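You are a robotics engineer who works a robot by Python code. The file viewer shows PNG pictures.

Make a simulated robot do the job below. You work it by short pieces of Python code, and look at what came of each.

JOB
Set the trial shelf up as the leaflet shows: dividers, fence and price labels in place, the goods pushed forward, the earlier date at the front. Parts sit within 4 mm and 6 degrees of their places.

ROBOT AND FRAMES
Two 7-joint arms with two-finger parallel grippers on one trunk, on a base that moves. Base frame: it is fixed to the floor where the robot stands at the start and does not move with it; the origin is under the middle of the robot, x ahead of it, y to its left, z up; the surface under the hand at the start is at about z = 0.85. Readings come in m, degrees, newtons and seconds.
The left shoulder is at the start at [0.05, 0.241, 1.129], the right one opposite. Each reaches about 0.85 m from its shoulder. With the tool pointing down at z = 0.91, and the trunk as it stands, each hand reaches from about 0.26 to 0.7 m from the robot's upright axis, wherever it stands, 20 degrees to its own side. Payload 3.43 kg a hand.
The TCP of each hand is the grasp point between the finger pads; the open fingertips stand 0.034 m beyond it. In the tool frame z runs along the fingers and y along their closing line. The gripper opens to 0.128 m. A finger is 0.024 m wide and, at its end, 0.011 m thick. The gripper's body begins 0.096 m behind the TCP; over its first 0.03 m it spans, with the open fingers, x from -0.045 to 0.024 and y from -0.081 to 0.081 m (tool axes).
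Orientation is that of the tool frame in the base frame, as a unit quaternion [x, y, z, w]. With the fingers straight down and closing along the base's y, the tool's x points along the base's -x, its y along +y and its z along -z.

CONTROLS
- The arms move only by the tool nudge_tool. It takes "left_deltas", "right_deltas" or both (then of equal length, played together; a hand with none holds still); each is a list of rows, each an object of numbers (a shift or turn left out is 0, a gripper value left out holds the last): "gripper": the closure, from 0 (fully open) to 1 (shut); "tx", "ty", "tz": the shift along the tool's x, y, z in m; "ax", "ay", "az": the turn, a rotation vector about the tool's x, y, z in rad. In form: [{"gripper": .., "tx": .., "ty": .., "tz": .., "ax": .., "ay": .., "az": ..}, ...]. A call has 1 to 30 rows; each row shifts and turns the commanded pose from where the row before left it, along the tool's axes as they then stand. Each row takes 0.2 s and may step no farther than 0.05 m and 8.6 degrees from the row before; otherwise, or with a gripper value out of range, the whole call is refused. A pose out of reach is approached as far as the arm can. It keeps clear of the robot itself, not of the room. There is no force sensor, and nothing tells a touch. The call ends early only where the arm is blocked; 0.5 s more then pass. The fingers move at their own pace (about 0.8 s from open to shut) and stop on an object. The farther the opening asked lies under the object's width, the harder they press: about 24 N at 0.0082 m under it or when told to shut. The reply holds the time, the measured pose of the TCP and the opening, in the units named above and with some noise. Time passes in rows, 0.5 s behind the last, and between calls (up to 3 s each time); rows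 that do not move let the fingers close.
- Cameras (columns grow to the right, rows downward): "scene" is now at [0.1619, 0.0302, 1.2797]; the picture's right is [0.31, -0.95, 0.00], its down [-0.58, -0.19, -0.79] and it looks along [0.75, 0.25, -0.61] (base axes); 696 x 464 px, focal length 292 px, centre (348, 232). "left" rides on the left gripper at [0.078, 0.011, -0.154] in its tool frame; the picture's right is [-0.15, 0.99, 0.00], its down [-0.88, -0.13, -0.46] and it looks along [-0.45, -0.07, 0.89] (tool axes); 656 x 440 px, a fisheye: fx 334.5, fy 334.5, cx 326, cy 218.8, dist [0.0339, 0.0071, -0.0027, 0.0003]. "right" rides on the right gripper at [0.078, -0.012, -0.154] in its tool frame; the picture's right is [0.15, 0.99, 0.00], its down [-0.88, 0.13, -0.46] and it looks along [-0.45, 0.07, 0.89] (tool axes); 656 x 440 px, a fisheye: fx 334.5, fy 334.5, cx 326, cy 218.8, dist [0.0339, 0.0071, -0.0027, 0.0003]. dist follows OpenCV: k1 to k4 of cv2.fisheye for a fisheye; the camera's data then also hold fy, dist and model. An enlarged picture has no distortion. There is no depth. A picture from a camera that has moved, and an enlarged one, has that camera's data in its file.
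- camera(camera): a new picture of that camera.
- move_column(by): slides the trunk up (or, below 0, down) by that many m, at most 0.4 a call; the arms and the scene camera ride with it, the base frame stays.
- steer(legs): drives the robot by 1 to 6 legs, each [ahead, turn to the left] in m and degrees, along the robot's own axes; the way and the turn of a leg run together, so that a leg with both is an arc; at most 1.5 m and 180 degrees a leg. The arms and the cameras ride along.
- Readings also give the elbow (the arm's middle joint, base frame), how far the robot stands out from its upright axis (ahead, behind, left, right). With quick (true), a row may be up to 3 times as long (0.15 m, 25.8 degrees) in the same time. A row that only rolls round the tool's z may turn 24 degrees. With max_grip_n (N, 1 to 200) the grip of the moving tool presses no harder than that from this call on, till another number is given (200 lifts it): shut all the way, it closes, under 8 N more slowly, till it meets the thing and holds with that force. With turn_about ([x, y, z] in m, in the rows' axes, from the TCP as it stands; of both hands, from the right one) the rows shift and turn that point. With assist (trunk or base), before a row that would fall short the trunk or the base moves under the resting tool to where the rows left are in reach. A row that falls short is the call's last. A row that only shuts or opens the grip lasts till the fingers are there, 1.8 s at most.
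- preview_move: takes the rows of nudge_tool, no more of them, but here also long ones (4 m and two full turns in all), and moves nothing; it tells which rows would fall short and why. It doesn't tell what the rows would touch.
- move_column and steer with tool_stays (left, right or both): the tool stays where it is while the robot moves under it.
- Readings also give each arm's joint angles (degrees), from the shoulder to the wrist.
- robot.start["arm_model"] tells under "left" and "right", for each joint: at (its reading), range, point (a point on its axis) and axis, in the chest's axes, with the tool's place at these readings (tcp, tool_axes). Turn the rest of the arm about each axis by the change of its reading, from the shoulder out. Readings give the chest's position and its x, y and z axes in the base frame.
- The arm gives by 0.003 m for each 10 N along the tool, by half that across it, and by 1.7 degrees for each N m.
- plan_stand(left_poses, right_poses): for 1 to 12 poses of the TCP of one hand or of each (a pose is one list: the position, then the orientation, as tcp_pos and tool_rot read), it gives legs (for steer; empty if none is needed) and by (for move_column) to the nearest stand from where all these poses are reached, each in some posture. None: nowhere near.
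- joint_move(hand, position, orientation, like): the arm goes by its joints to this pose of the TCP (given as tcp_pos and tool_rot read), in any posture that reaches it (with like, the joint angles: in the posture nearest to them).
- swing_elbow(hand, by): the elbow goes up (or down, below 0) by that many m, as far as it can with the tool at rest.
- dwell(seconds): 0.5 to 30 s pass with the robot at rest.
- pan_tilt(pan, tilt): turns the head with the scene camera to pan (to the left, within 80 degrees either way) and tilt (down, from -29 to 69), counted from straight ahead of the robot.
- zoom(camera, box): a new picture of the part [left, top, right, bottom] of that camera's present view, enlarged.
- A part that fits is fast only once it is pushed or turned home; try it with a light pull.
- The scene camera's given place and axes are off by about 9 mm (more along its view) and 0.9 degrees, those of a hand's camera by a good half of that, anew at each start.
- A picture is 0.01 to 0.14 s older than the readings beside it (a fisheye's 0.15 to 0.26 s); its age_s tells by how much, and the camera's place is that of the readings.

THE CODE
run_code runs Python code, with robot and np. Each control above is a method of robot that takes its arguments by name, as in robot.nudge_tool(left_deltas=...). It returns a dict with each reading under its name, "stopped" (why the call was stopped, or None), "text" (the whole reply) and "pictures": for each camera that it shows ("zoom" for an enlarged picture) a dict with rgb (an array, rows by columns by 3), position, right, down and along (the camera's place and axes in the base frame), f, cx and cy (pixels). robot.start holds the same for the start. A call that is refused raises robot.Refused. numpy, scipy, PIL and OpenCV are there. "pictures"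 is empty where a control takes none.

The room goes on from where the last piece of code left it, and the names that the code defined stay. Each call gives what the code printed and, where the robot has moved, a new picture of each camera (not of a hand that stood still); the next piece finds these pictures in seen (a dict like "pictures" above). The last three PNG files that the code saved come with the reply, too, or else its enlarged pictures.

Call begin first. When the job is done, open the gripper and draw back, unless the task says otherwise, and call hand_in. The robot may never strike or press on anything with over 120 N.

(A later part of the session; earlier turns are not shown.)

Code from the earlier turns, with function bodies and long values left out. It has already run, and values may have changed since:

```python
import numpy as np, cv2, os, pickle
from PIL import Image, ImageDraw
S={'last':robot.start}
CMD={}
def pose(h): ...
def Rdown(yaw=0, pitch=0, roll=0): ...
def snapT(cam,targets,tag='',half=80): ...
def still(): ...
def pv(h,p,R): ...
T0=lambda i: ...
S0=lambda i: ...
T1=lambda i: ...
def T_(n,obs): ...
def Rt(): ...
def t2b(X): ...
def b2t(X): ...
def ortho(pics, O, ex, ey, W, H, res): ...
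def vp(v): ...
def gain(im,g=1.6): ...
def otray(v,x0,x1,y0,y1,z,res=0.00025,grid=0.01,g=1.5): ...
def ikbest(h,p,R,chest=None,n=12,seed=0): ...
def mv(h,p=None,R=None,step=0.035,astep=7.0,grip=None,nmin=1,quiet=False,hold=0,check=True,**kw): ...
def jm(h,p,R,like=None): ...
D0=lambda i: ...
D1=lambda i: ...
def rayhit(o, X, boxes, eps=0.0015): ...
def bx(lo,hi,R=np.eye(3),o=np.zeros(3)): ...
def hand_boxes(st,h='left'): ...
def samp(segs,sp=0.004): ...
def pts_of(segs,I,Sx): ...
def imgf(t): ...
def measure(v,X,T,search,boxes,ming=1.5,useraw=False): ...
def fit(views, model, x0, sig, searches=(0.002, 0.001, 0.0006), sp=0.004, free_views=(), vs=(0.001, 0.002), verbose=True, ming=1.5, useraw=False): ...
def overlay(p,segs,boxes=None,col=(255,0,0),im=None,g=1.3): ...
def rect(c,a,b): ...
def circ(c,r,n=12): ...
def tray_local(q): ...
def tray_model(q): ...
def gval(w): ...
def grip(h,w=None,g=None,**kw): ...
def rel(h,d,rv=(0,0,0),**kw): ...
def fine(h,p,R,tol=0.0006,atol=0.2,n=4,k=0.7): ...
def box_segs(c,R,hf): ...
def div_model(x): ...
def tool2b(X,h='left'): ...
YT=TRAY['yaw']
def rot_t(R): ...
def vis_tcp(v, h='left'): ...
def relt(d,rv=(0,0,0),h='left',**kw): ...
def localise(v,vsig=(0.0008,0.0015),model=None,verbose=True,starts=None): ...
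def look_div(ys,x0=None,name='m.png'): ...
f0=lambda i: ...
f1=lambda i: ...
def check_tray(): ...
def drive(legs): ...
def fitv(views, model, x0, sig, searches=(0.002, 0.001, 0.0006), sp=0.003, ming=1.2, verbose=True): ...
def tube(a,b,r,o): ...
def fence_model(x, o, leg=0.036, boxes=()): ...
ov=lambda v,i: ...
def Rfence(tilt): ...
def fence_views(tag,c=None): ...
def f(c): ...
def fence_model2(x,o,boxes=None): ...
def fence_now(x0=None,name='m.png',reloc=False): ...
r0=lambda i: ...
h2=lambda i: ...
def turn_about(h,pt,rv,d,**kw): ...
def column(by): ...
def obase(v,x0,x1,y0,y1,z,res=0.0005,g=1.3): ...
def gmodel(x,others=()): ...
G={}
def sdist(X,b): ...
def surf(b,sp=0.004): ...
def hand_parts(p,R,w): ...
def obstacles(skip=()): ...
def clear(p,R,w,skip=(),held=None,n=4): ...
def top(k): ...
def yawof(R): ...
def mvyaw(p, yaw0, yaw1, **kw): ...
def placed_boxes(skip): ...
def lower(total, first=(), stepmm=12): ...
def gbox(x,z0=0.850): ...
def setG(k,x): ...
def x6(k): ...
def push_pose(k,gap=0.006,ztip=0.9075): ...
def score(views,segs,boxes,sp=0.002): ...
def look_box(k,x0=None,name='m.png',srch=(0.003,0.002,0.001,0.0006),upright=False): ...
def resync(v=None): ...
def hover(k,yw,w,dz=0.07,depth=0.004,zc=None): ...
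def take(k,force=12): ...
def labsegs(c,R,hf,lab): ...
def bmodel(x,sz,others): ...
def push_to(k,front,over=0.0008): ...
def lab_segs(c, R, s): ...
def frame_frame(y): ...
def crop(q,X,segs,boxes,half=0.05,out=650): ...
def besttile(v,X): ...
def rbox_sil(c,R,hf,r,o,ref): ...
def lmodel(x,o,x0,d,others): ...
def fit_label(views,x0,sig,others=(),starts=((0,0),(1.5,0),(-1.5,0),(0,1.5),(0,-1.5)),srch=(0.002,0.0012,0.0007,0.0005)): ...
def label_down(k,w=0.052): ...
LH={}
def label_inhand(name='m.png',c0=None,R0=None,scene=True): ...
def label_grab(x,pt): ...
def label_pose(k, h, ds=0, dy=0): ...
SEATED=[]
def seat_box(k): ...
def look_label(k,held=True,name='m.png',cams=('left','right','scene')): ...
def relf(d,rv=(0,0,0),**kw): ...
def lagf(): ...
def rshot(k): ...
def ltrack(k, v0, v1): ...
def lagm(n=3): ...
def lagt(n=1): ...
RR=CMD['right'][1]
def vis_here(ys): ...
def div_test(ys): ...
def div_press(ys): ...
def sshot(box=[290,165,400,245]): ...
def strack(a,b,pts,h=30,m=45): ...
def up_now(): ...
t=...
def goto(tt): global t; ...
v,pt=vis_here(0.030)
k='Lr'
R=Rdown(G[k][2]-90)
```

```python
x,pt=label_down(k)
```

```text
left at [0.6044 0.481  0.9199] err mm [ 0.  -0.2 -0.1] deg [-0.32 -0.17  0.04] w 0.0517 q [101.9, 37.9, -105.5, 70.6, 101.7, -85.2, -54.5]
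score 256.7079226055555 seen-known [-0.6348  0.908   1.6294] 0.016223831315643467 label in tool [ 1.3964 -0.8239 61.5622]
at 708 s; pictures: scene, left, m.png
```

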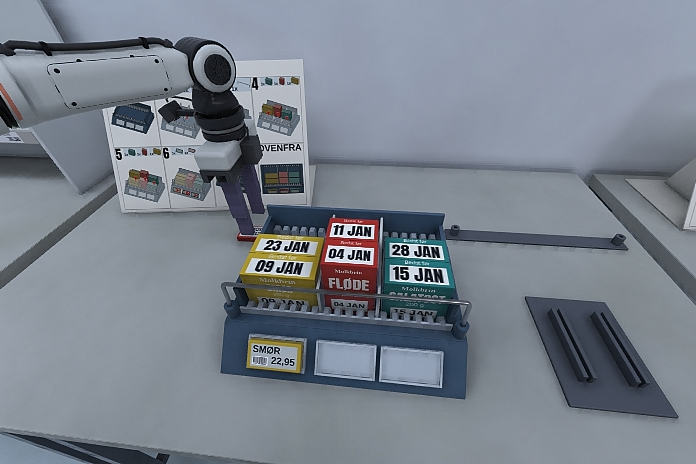

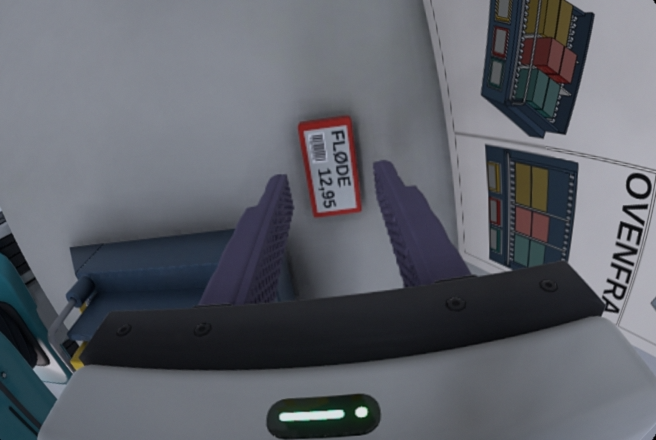

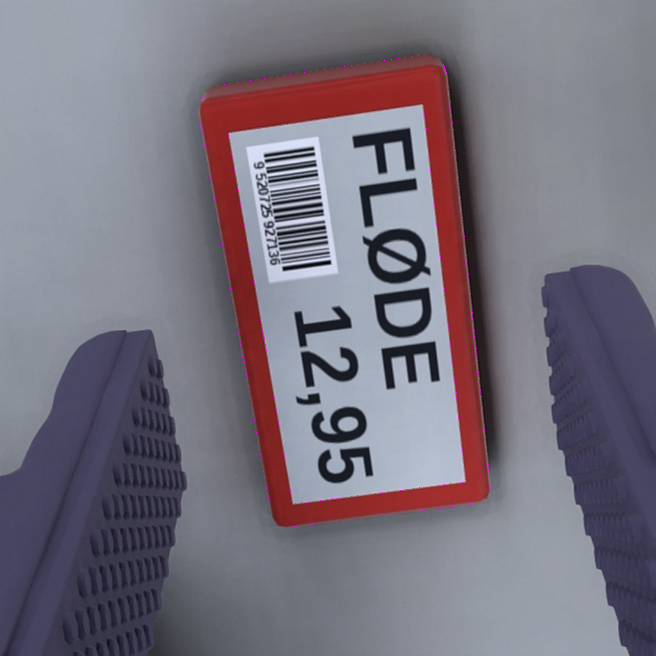

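```python
print('yellow was',LH['c']*1000); LHy=dict(LH)
label_grab(x,pt)
```

```text
yellow was [-0.2174 -0.84   34.1426]
left at [0.6031 0.4813 0.8928] err mm [-0.6 -0.9  1.2] deg [-0.32 -0.17  0.04] w 0.0517 q [100.2, 38.2, -107.7, 71.3, 101.4, -81.6, -54.4]
width 0.0353 None
left at [0.603  0.4813 0.941 ] err mm [-0.7 -0.9 -2.6] deg [-0.31 -0.34  0.04] w 0.0352 q [104.2, 38.0, -105.0, 70.4, 102.6, -87.7, -54.7]
score 225 in tool [-0.8733  1.2844 33.4918] rot [-0.2093  0.2806 -0.396 ] sd [0.0296 0.0637 0.1493] [0.1463 0.3264 0.0402]
at 713 s; pictures: scene, left, m.png
```

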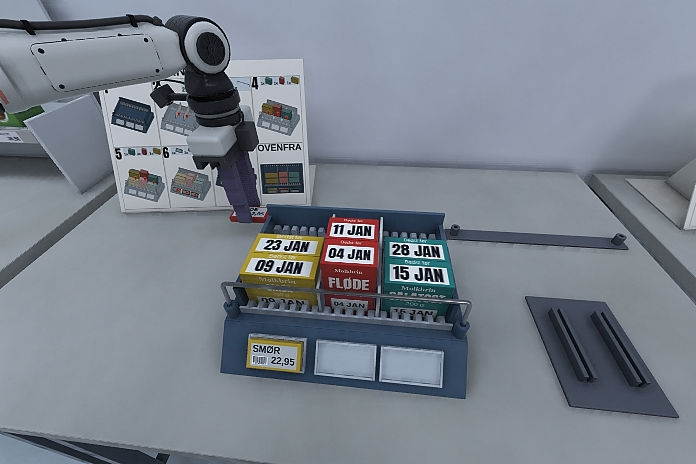

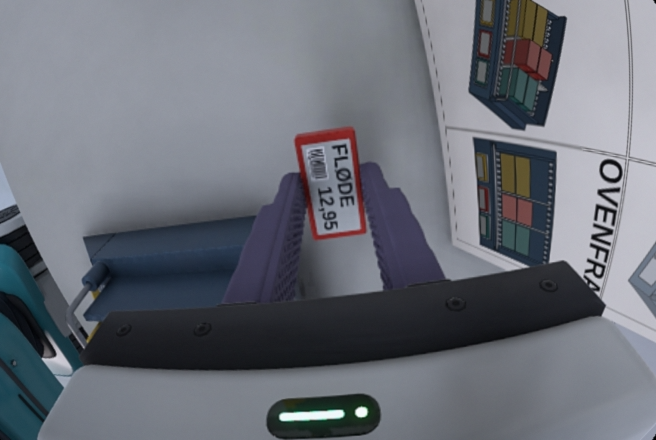

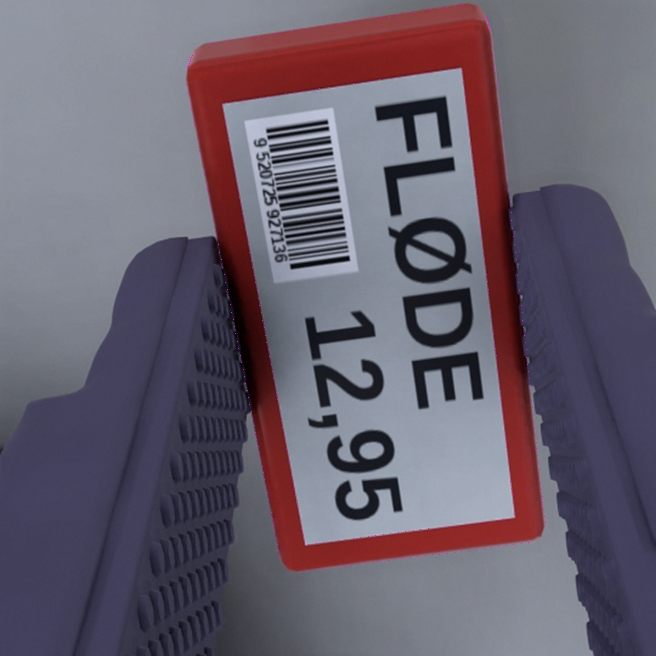

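```python
mv('left',np.r_[G[k][:2],1.0]+[-0.005,0,0],R,step=0.02,quiet=True)
mv('left',[0.50,0.48,1.07],Rdown(YT-90))
drive([[-0.205,0]])
mv('right',[0.30,0.0,1.0],RR)
p,Rl=label_pose(k,0.10); print(p, pv('left',p+[0,0,.02],Rl), pv('left',*label_pose(k,0.0)))
print(clear(*label_pose(k,0.0),0.046,skip=('Ly','Lr'),n=5))
```

```text
left at [0.5005 0.4796 1.0706] err mm [ 0.5 -0.4  0.6] deg [-0.07 -0.25 -0.08] w 0.0352 q [121.2, 49.5, -101.3, 92.2, 110.7, -101.6, -43.6]
None time_s: 717.2 [-0.1661, 0.1987, -0.0] [-0.1693, 0.2013, 1.1272]
right at [ 0.2981 -0.0008  1.0001] err mm [-1.9 -0.8  0.1] deg [0.26 0.21 0.35] w 0.1278 q [72.4, 60.6, -58.4, 95.2, 120.6, -81.6, -56.0]
[0.2747 0.2532 0.9765] every row is in reach every row is in reach
[(5.9, 'tip-1', 'table'), (8.2, 'tip+1', 'plat'), (18.7, 'tip+1', 'ft'), (27.6, 'fing-1', 'table'), (32.2, 'tip+1', 'd1')]
at 720 s; pictures: scene, right, left
```

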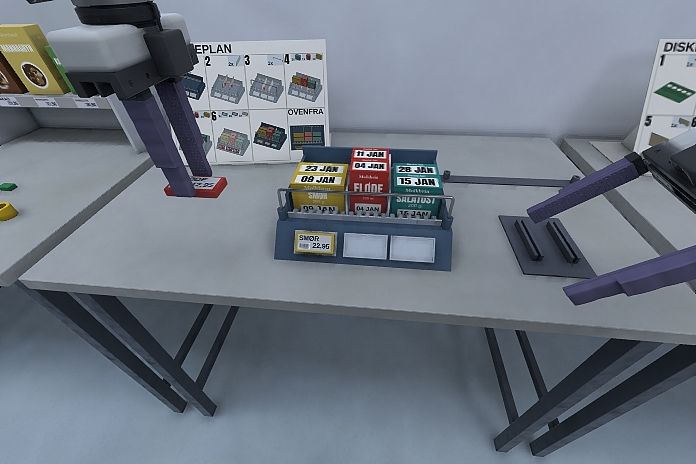

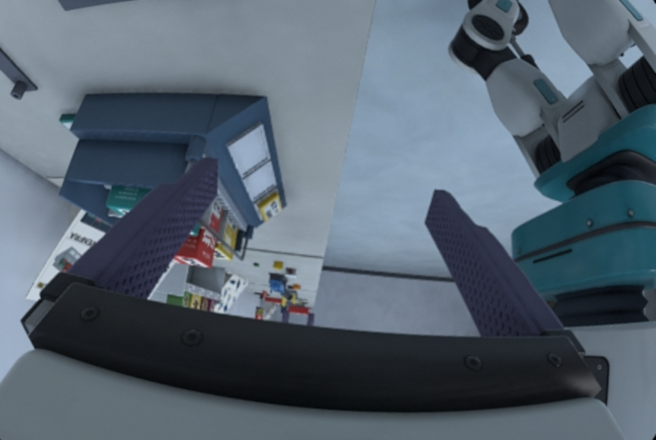

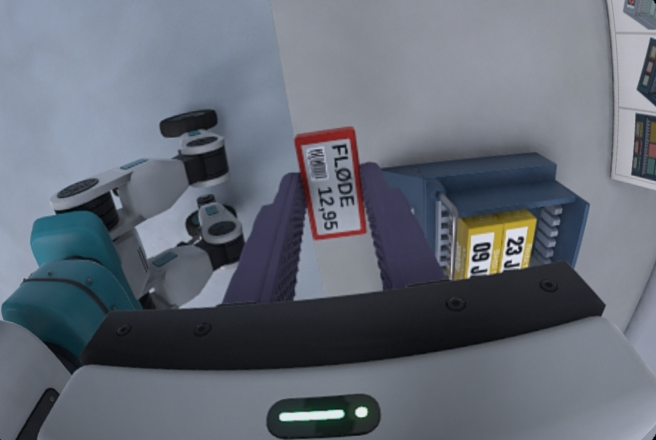

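```python
p,Rl=label_pose(k,0.10); mv('left',p+[0,0,.02],Rl)
mv('left',*label_pose(k,0.025),step=0.02,hold=2); still()
LH['rdv']=np.zeros(6)
off,rot=look_label(k)
```

```text
left at [0.2753 0.2515 0.9982] err mm [ 0.6 -1.7  1.7] deg [-0.31 -0.04  0.16] w 0.0352 q [118.5, 18.7, -105.7, 127.1, 65.7, -85.4, 24.3]
left at [0.3286 0.2553 0.9256] err mm [ 1.  -1.3  2.2] deg [-0.25 -0.04  0.01] w 0.0352 q [109.7, 17.9, -114.9, 118.6, 53.0, -77.8, 23.2]
loc left score 123 n 174 med 0.07 [ 1.21 -0.37  0.38] [ 0.038 -0.011 -0.052]
loc right score 281 n 373 med 0.06 [-0.14  0.42 -0.26] [ 0.215  0.115 -0.028]
numpy/_core/fromnumeric.py:3860: RuntimeWarning: Mean of empty slice.
  return _methods._mean(a, axis=axis, dtype=dtype,
numpy/_core/_methods.py:144: RuntimeWarning: invalid value encountered in scalar divide
  ret = ret.dtype.type(ret / rcount)
loc scene score 0 n 0 med nan [0. 0. 0.] [0. 0. 0.]
by hand camera  s,y,n [ 2.61 -2.09 24.06] rot [-0.15  0.07  0.11]
all cameras 359 s,y,n [ 2.62 -1.81 24.28] rot [0.02 0.57 0.11]
at 724 s; pictures: scene, left, m.png
```

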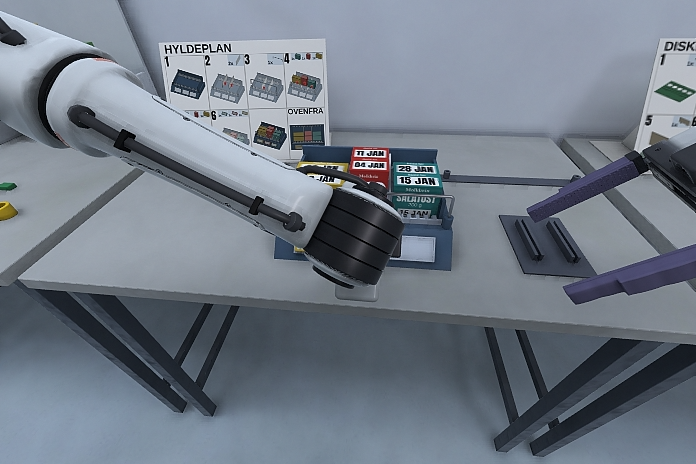

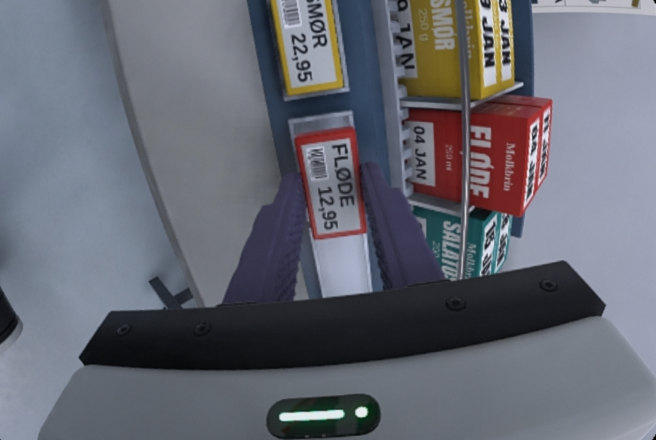

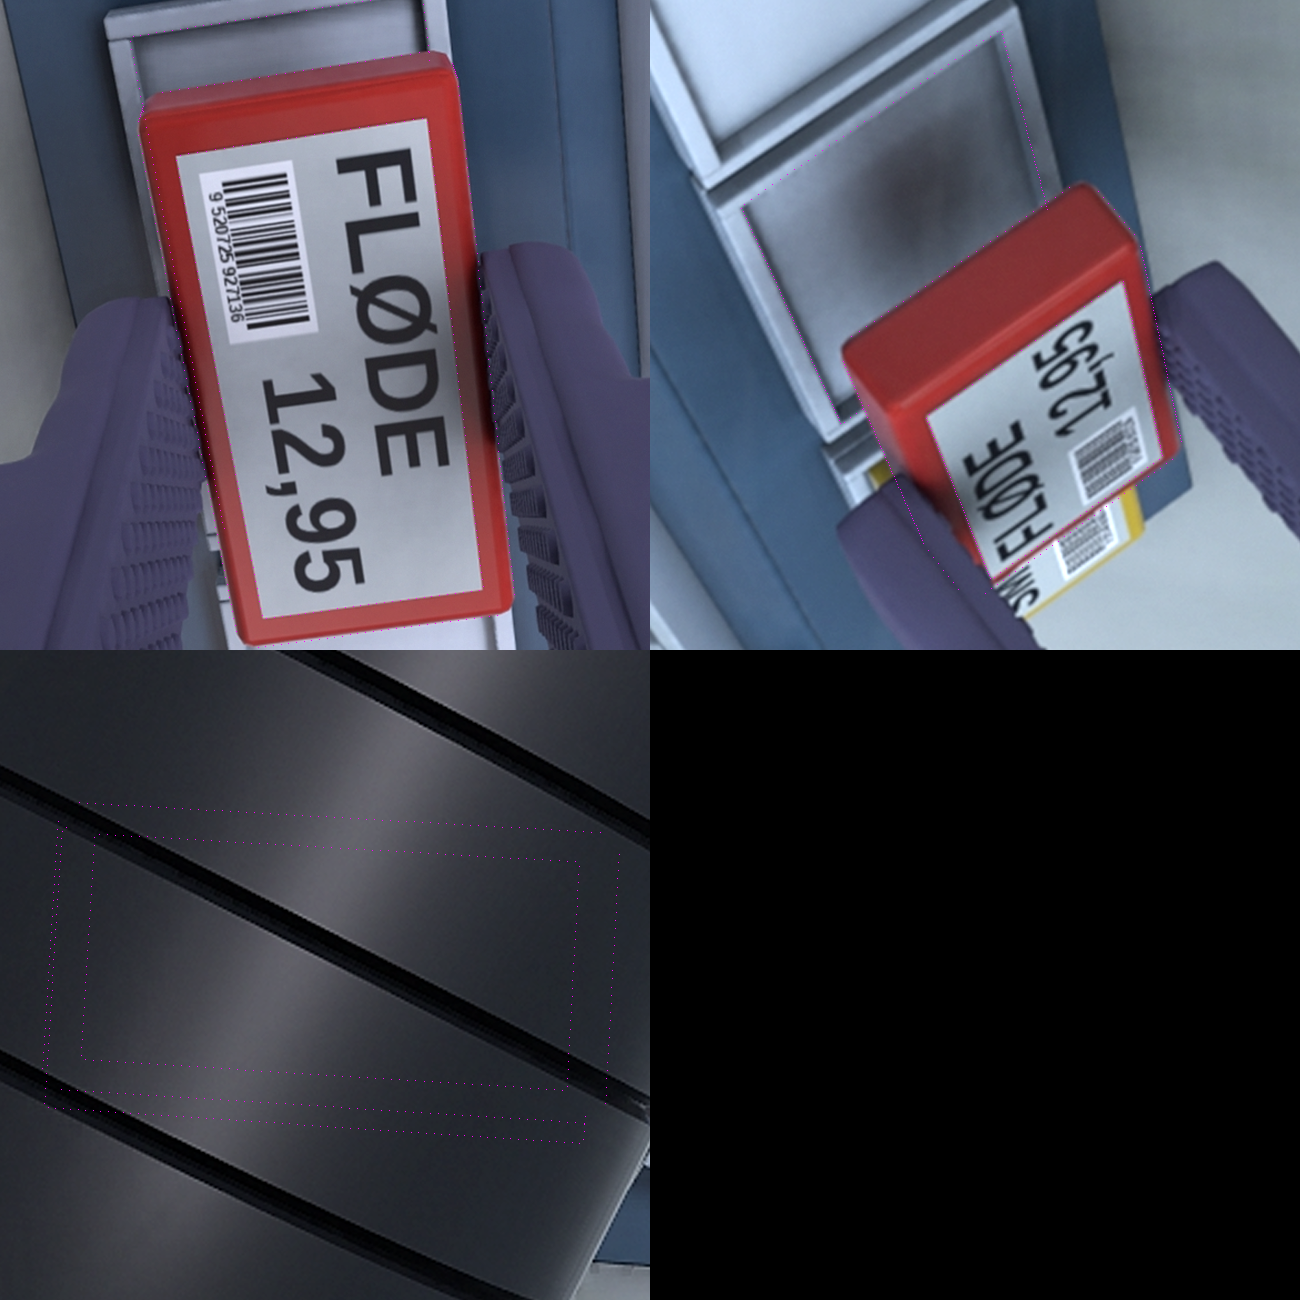

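```python
LR=('left','right')
relf([-2.6,1.9,-18.5],rv=(0,-0.3,-0.1),step=0.006,hold=2); still()
off,rot=look_label(k,cams=LR)
```

```text
left at [0.3411 0.2585 0.9101] err mm [ 2.5 -0.7  1.7] deg [-0.07 -0.21  0.1 ] w 0.0352 q [108.3, 17.4, -117.4, 116.6, 50.3, -75.8, 23.8]
loc left score 116 n 164 med 0.06 [ 1.44 -1.17  0.06] [-0.027 -0.027 -0.001]
loc right score 248 n 328 med 0.05 [-0.05  0.32 -0.08] [ 0.204  0.139 -0.019]
by hand camera  s,y,n [-0.25  0.18  4.68] rot [-0.11 -0.41  0.07]
all cameras 393 s,y,n [-0.25  0.56  5.14] rot [ 0.25 -0.16  0.09]
at 726 s; pictures: scene, left, m.png
```

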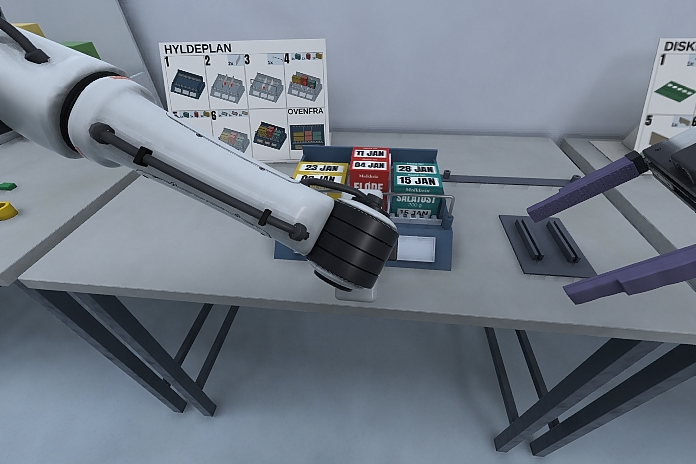

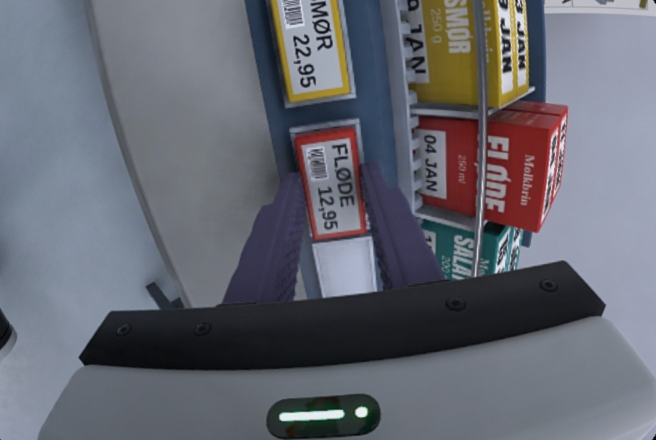

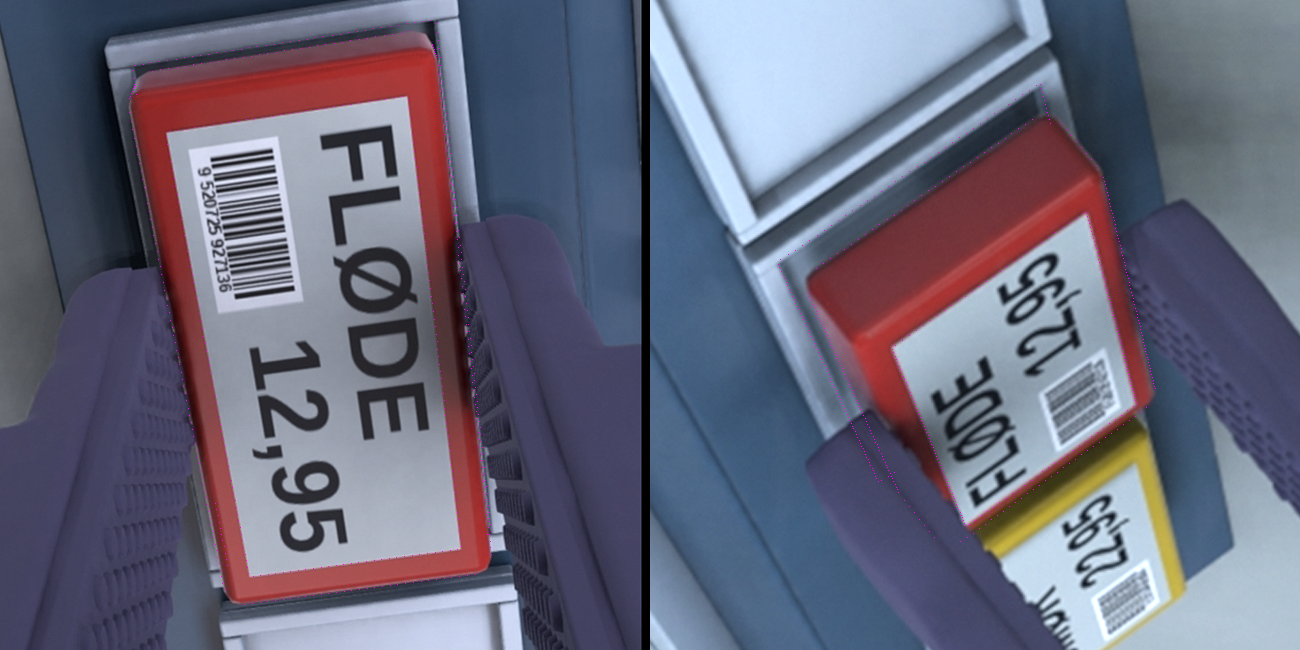

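```python
relf([0.2,-0.3,0],hold=2,quiet=True)
l1=lagm(2); va=rshot(k); tot=0
for d in (-1.1,-1.1,-1.1,-1.1,-1.1,-0.6):
    relf([0,0,d],hold=2,quiet=True); tot+=d
    print(round(tot,1),(lagm(1)-l1).round(1), ltrack(k,va,rshot(k)))
off,rot=look_label(k,cams=LR)
```

```text
-1.1 [0.3 0.5 0.5] [ 0.07 -0.88]
-2.2 [ 0.3 -0.6  0.1] [-0.8  -1.66]
-3.3 [ 0.6  0.2 -0.4] [-0.25 -3.6 ]
-4.4 [-0.8 -1.   0.4] [-0.47 -4.38]
-5.5 [-0.3 -1.2  1.5] [ 0.01 -4.44]
-6.1 [-0.3 -1.2  2.1] [ 0.03 -4.44]
loc left score 128 n 179 med 0.07 [ 1.1  -0.84 -0.53] [0.088 0.055 0.025]
loc right score 243 n 324 med 0.06 [-0.01  0.47 -0.17] [ 0.2    0.132 -0.024]
by hand camera  s,y,n [ 0.01 -0.37  0.55] rot [-0.11 -0.49  0.07]
all cameras 376 s,y,n [-0.01 -0.02  1.  ] rot [ 0.16 -0.04  0.02]
at 735 s; pictures: scene, left, m.png
```

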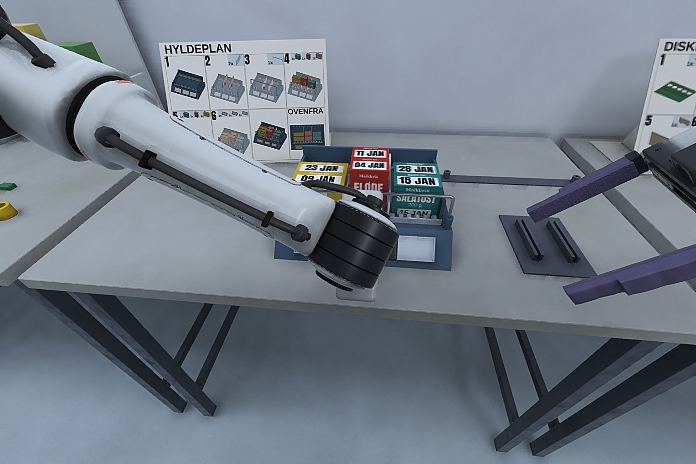

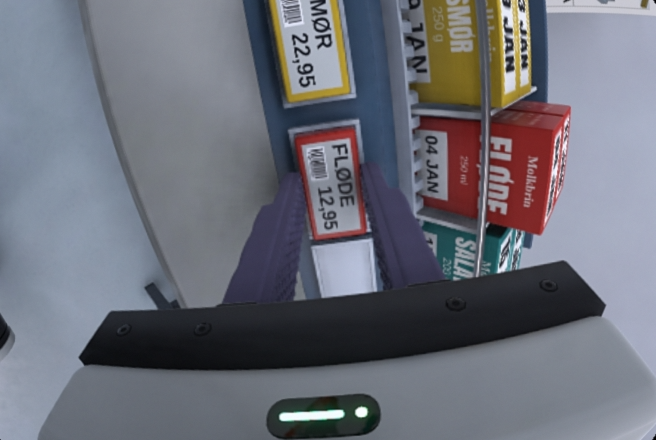

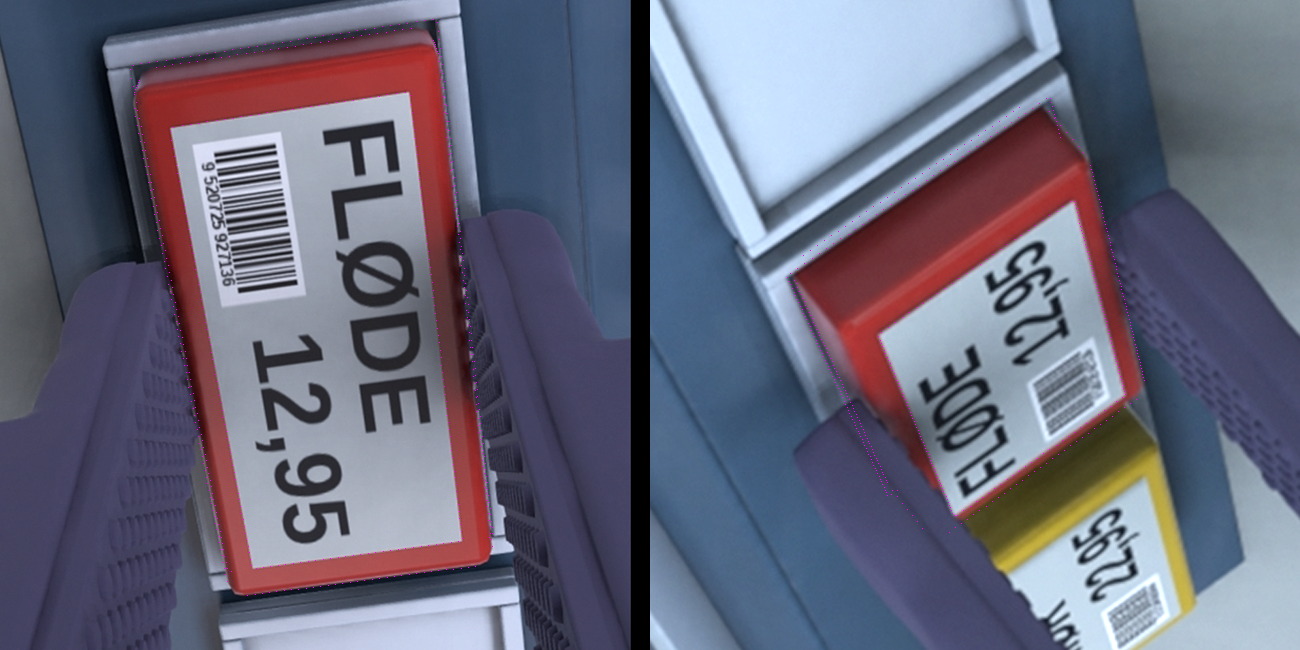

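```python
relf([0,0,0],hold=1,quiet=True,max_grip_n=22)
for d in (-1.6,-1.6,-1.6,3.2,3.3,1.1,0.7,0.7):
    relf([0,0,d],hold=2,quiet=True); tot+=d
    tr=ltrack(k,va,rshot(k)); print(round(tot,1),(lagm(1)-l1).round(1), tr,S['last']['left_grip_width'])
```

```text
-7.7 [-0.3 -1.2  3.7] [ 0.15 -4.39] 0.0351
-9.3 [-0.3 -1.2  5.3] [ 0.12 -4.36] 0.0351
-10.9 [-0.3 -1.2  6.9] [ 0.11 -4.31] 0.0351
-7.7 [-0.3 -1.2  3.7] [-0.   -4.38] 0.0351
-4.4 [-0.3 -1.2  0.4] [-0.01 -4.46] 0.0351
-3.3 [-0.3 -1.2 -0.7] [ 0.12 -4.47] 0.0351
-2.6 [-0.3 -1.2 -1.4] [ 0.05 -4.47] 0.0351
-1.9 [-0.3 -1.2 -2.1] [ 0.03 -4.52] 0.0351
at 746 s; pictures: scene, 2307_zoom.png, 2311_zoom.png, 2315_zoom.png
```

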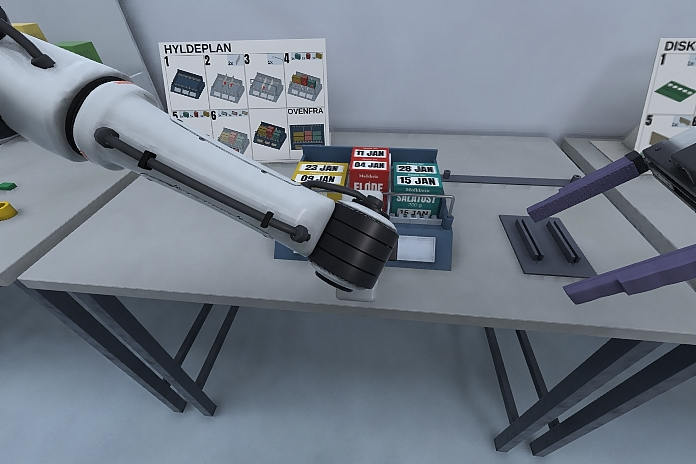

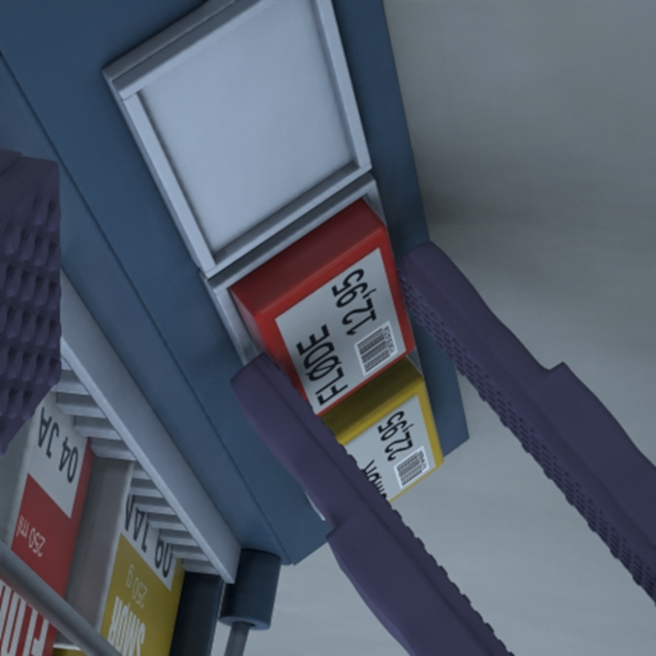

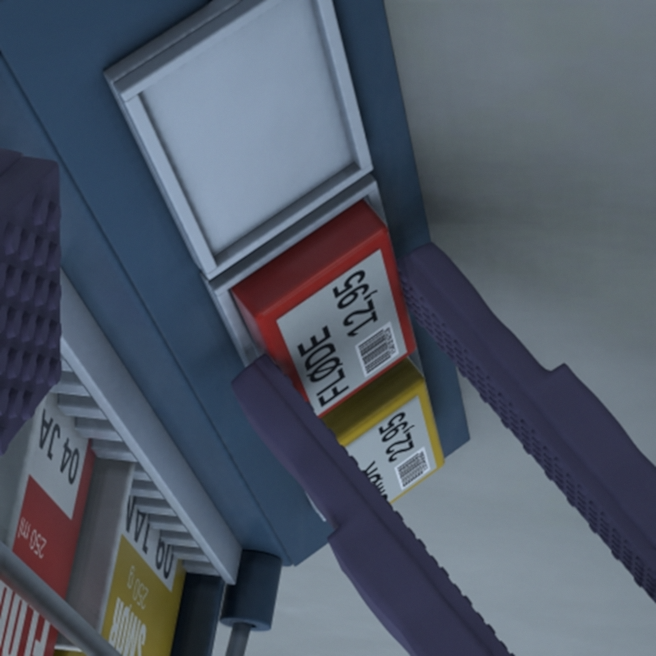

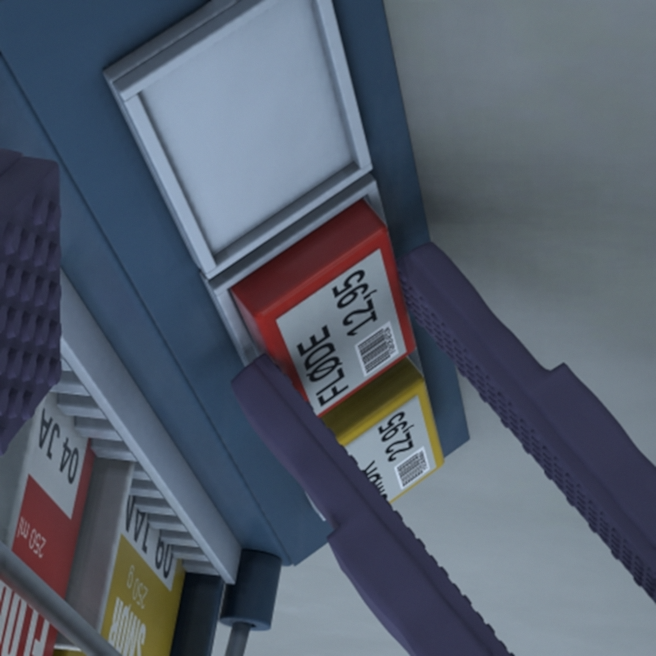

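```python
relf([0,0,-3.0],hold=2,quiet=True); tot-=3.0
grip('left',0.046); still()
print(ltrack(k,va,rshot(k)))
relf([0,0,50],step=0.01,hold=2); still()
print(ltrack(k,va,rshot(k)))
off,rot=look_label(k,held=False,cams=LR); SEATED.append(k); print(SEATED)
```

```text
width 0.0459 None
[ 0.02 -4.45]
left at [0.3084 0.2574 0.9411] err mm [1.5 0.5 0.7] deg [-0.23 -0.43 -0.15] w 0.0459 q [111.8, 18.5, -113.2, 123.2, 54.7, -80.8, 25.0]
[ 0.17 -4.44]
loc left score 197 n 265 med 0.06 [ 1.58 -1.21 -0.92] [-0.031  0.043  0.01 ]
loc right score 270 n 372 med 0.06 [-1.21  3.88 -0.98] [ 0.11  -0.401 -0.059]
all cameras 436 s,y,n [-0.13 -0.09  0.71] rot [ 0.06 -0.    0.01]
['Ly', 'Lr']
at 750 s; pictures: scene, left, m.png
```

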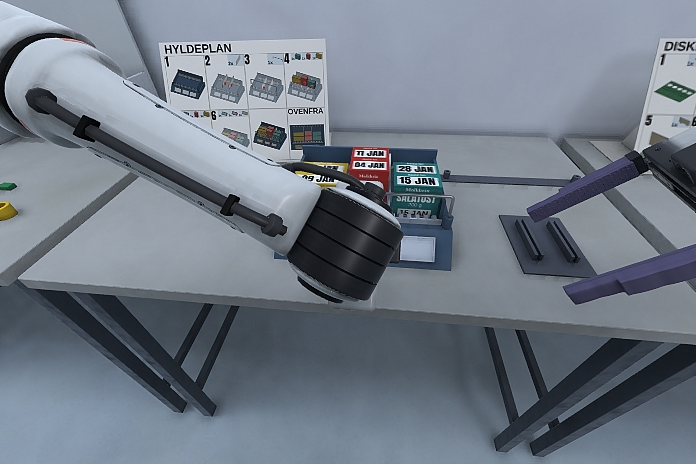

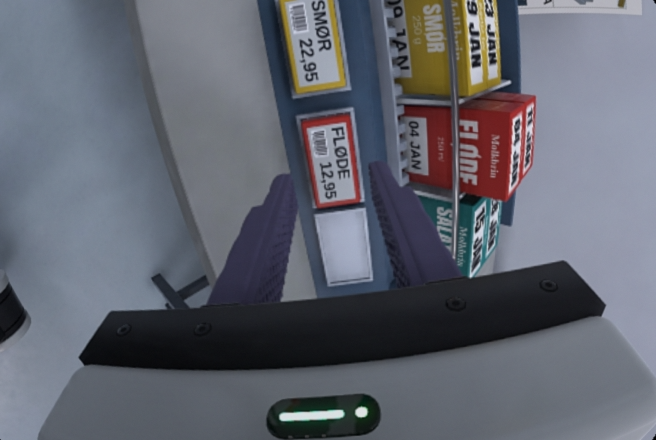

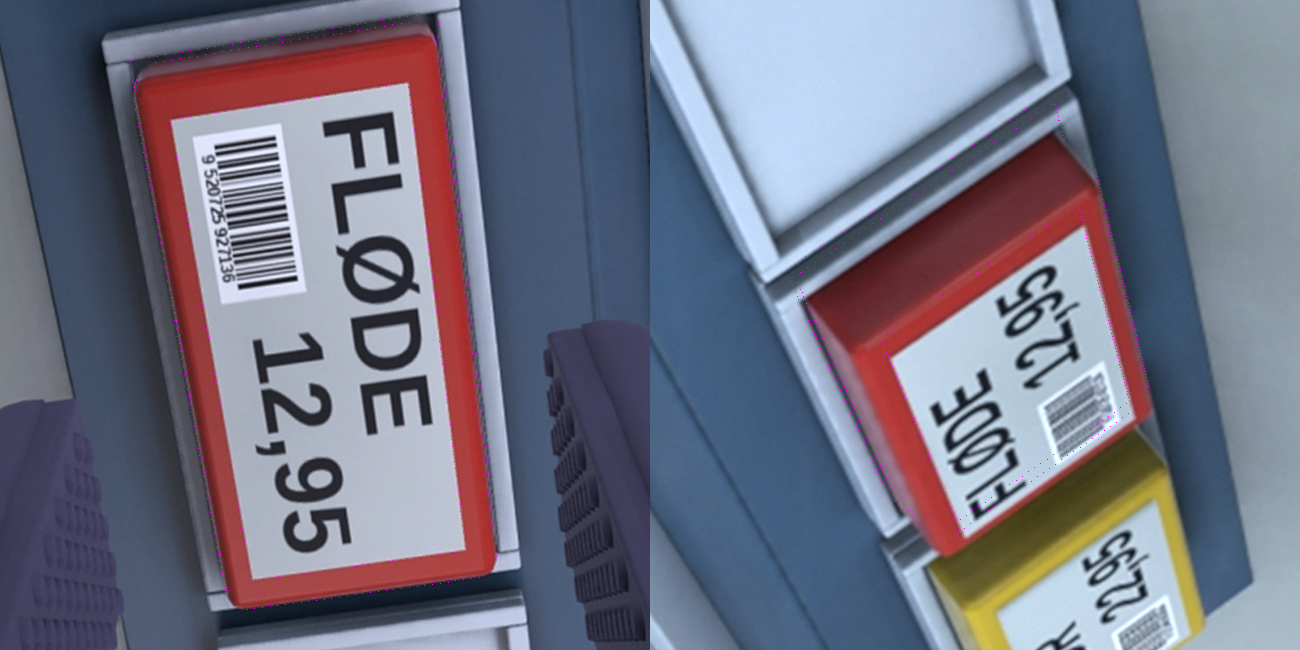

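```python
k='Lg'; R=Rdown(G[k][2]-90)
mv('left',[0.29,0.28,1.03],Rfence(25))
mv('left',[0.29,0.30,1.09],R,grip=gval(0.048))
mv('right',[0.16,-0.13,1.13],RR)
drive([[0.255,0]])
CMD['left']=(pose('left')[0],CMD['left'][1])
for z in (1.07,0.97,0.89): print(clear(np.r_[G[k][:2],z],R,0.048,skip=('Lg','Lr','Ly'),n=4), pv('left',np.r_[G[k][:2],z],R))
```

```text
left at [0.2914 0.2798 1.0305] err mm [ 1.4 -0.2  0.5] deg [-0.46 -0.1  -0.43] w 0.0459 q [120.1, 27.7, -99.9, 112.6, 91.1, -82.3, -2.5]
left at [0.2897 0.3007 1.0909] err mm [-0.3  0.7  0.9] deg [-0.48 -0.18 -0.26] w 0.048 q [119.7, 24.3, -94.8, 84.8, 116.4, -99.5, -24.2]
right at [ 0.1618 -0.1306  1.1304] err mm [ 1.8 -0.6  0.4] deg [0.18 0.13 0.32] w 0.1278 q [78.3, 86.7, -44.8, 100.9, 140.8, -102.9, -55.8]
None time_s: 756.0 [0.0825, 0.2, 0.5] [0.0836, 0.1999, 1.125]
[(67.1, 'tip-1', 'back'), (82.7, 'tip-1', 'd2'), (92.4, 'tip-1', 'r11'), (95.9, 'tip-1', 'wallR')] every row is in reach
[(12.1, 'fing-1', 'back'), (20.3, 'tip-1', 'back'), (25.2, 'tip-1', 'bt'), (31.8, 'fing-1', 'd2')] every row is in reach
[(6.0, 'tip+1', 'table'), (6.0, 'tip-1', 'table'), (11.7, 'fing-1', 'back'), (11.7, 'fing-1', 'plat')] every row is in reach
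at 757 s; pictures: scene, right, left
```

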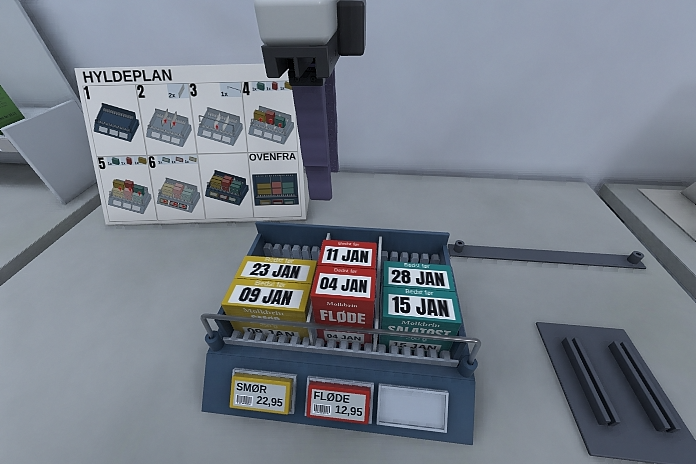

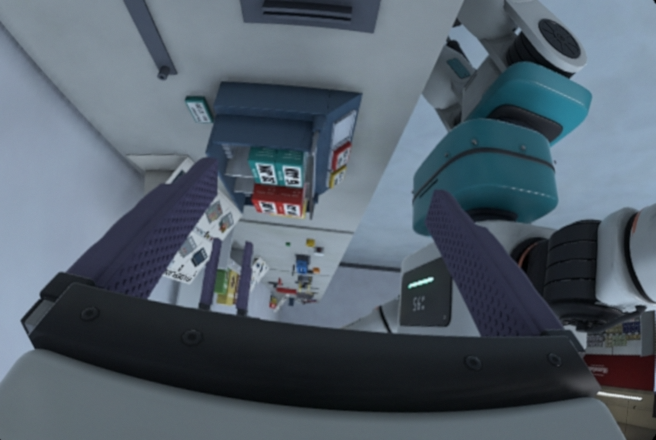

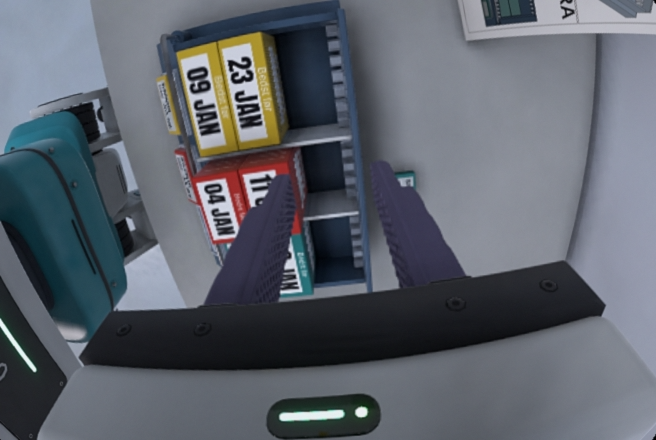

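```python
mv('left',np.r_[G[k][:2],1.07],R,hold=1)
mv('left',np.r_[G[k][:2],0.97],R,step=0.015,hold=2); still()
vr=snapT('right',[np.r_[G[k][:2],0.95]-[0.04,0,0]],'r',half=55)
Image.fromarray(vr['tiles'][0]['rgb']).save('m.png')
```

```text
left at [0.6303 0.1986 1.0714] err mm [-1.4 -0.2  1.4] deg [-0.23 -0.25 -0.02] w 0.048 q [112.4, -4.3, -95.2, 42.3, 110.3, -101.5, -38.3]
left at [0.6305 0.1989 0.9714] err mm [-1.2  0.1  1.4] deg [-0.31 -0.34  0.07] w 0.048 q [105.5, 0.2, -101.3, 54.5, 109.0, -89.6, -33.1]
at 760 s; pictures: scene, left, m.png
```

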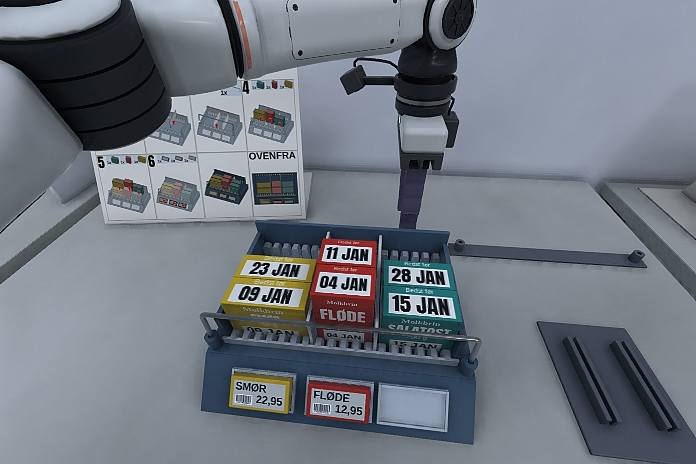

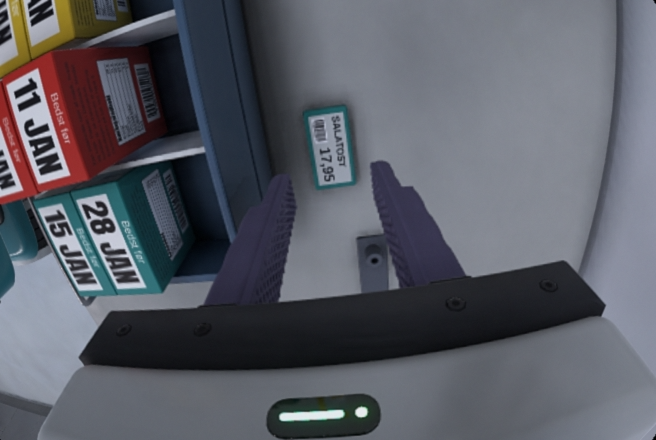

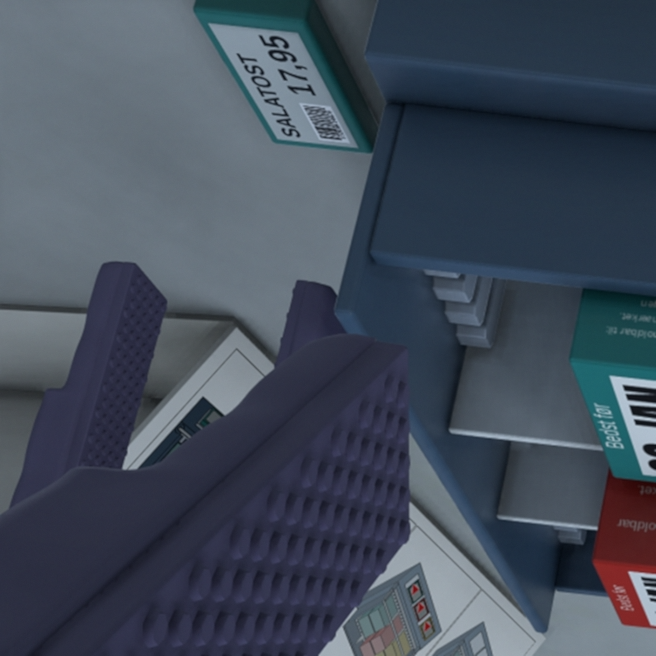

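```python
relt([1.5,0,0],quiet=True,check=False)
CMD['left']=(pose('left')[0],CMD['left'][1])
x,pt=label_down(k)
print(clear(pt,R,0.048,skip=('Lg','Lr','Ly'),n=4))
vs=snapT('scene',[np.r_[G[k][:2],0.99]-[0.05,0,0]],'s',half=55)
Image.fromarray(vs['tiles'][0]['rgb']).save('s.png')
```

```text
left at [0.6331 0.1996 0.9205] err mm [1.4 0.8 0.5] deg [-0.31 -0.34 -0.02] w 0.048 q [100.4, 0.9, -102.5, 56.5, 105.4, -85.2, -31.9]
score 259.2326142628148 seen-known [0.1278 2.1595 1.0377] -0.061764219816138846 label in tool [ 1.8471 -1.5275 62.6452]
[(13.2, 'fing-1', 'back'), (17.7, 'fing-1', 'bt'), (21.7, 'tip-1', 'back'), (21.7, 'tip-1', 'plat')]
at 763 s; pictures: scene, left, m.png, s.png
```

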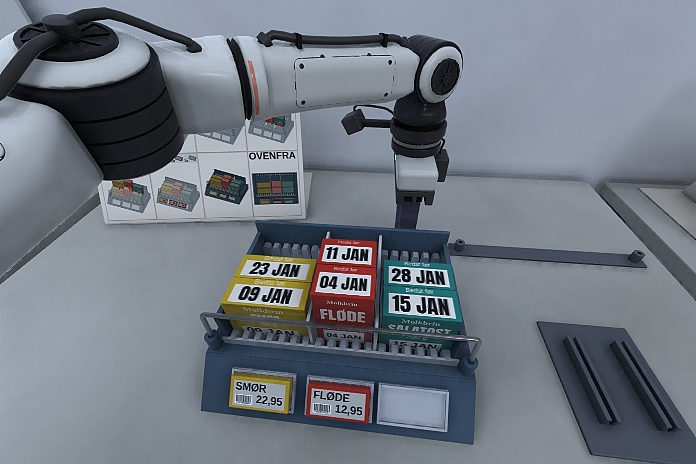

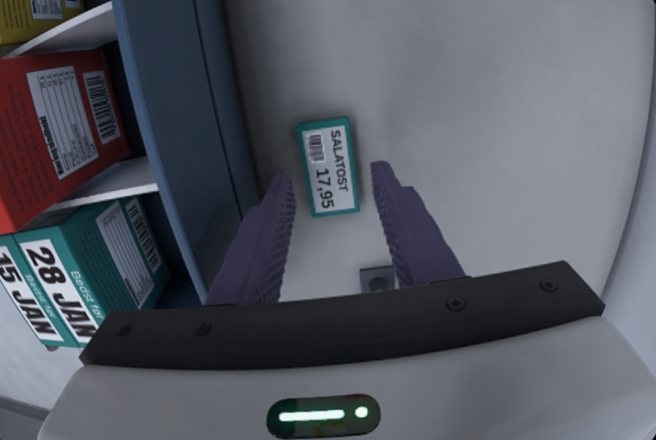

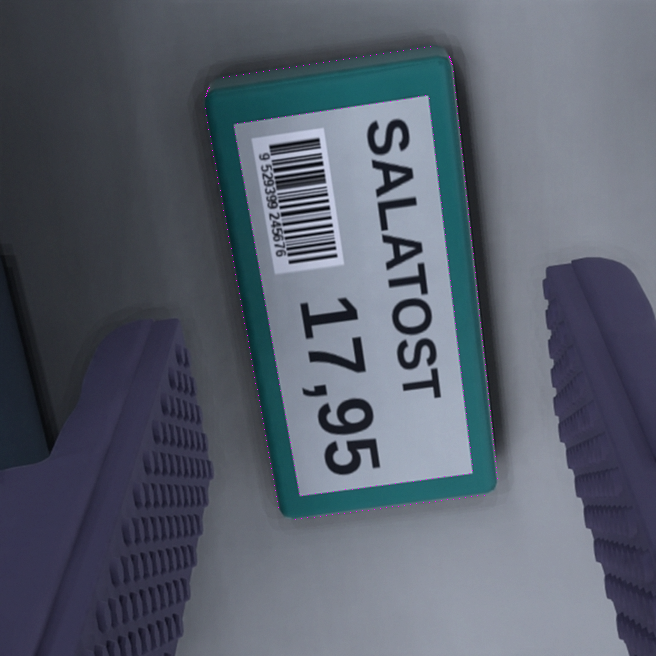

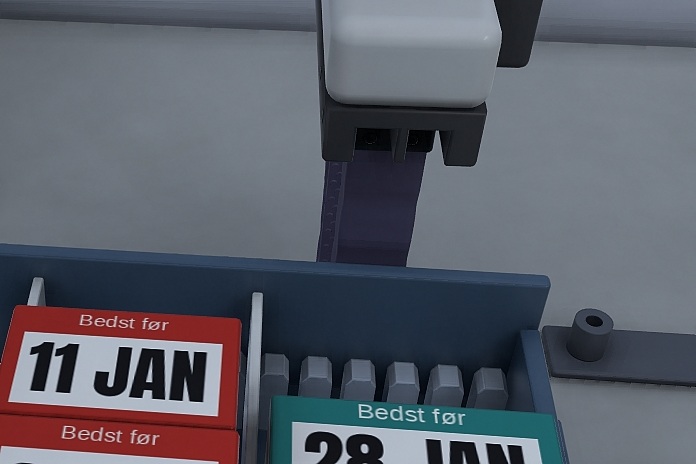

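```python
label_grab(x,pt)
```

```text
left at [0.6285 0.2002 0.8888] err mm [-1.9 -0.  -1.7] deg [-0.31 -0.34 -0.02] w 0.048 q [98.1, 1.4, -105.2, 58.4, 104.8, -81.3, -31.0]
width 0.0351 None
left at [0.63   0.2014 0.942 ] err mm [-0.4  1.2 -0.5] deg [-0.31 -0.34 -0.02] w 0.0351 q [102.3, 1.5, -101.6, 57.4, 106.2, -87.0, -31.6]
score 225 in tool [-0.9181 -0.8291 32.2076] rot [-0.0135  0.1893 -0.0481] sd [0.03   0.0625 0.1448] [0.1416 0.3285 0.0411]
at 769 s; pictures: scene, left, m.png
```

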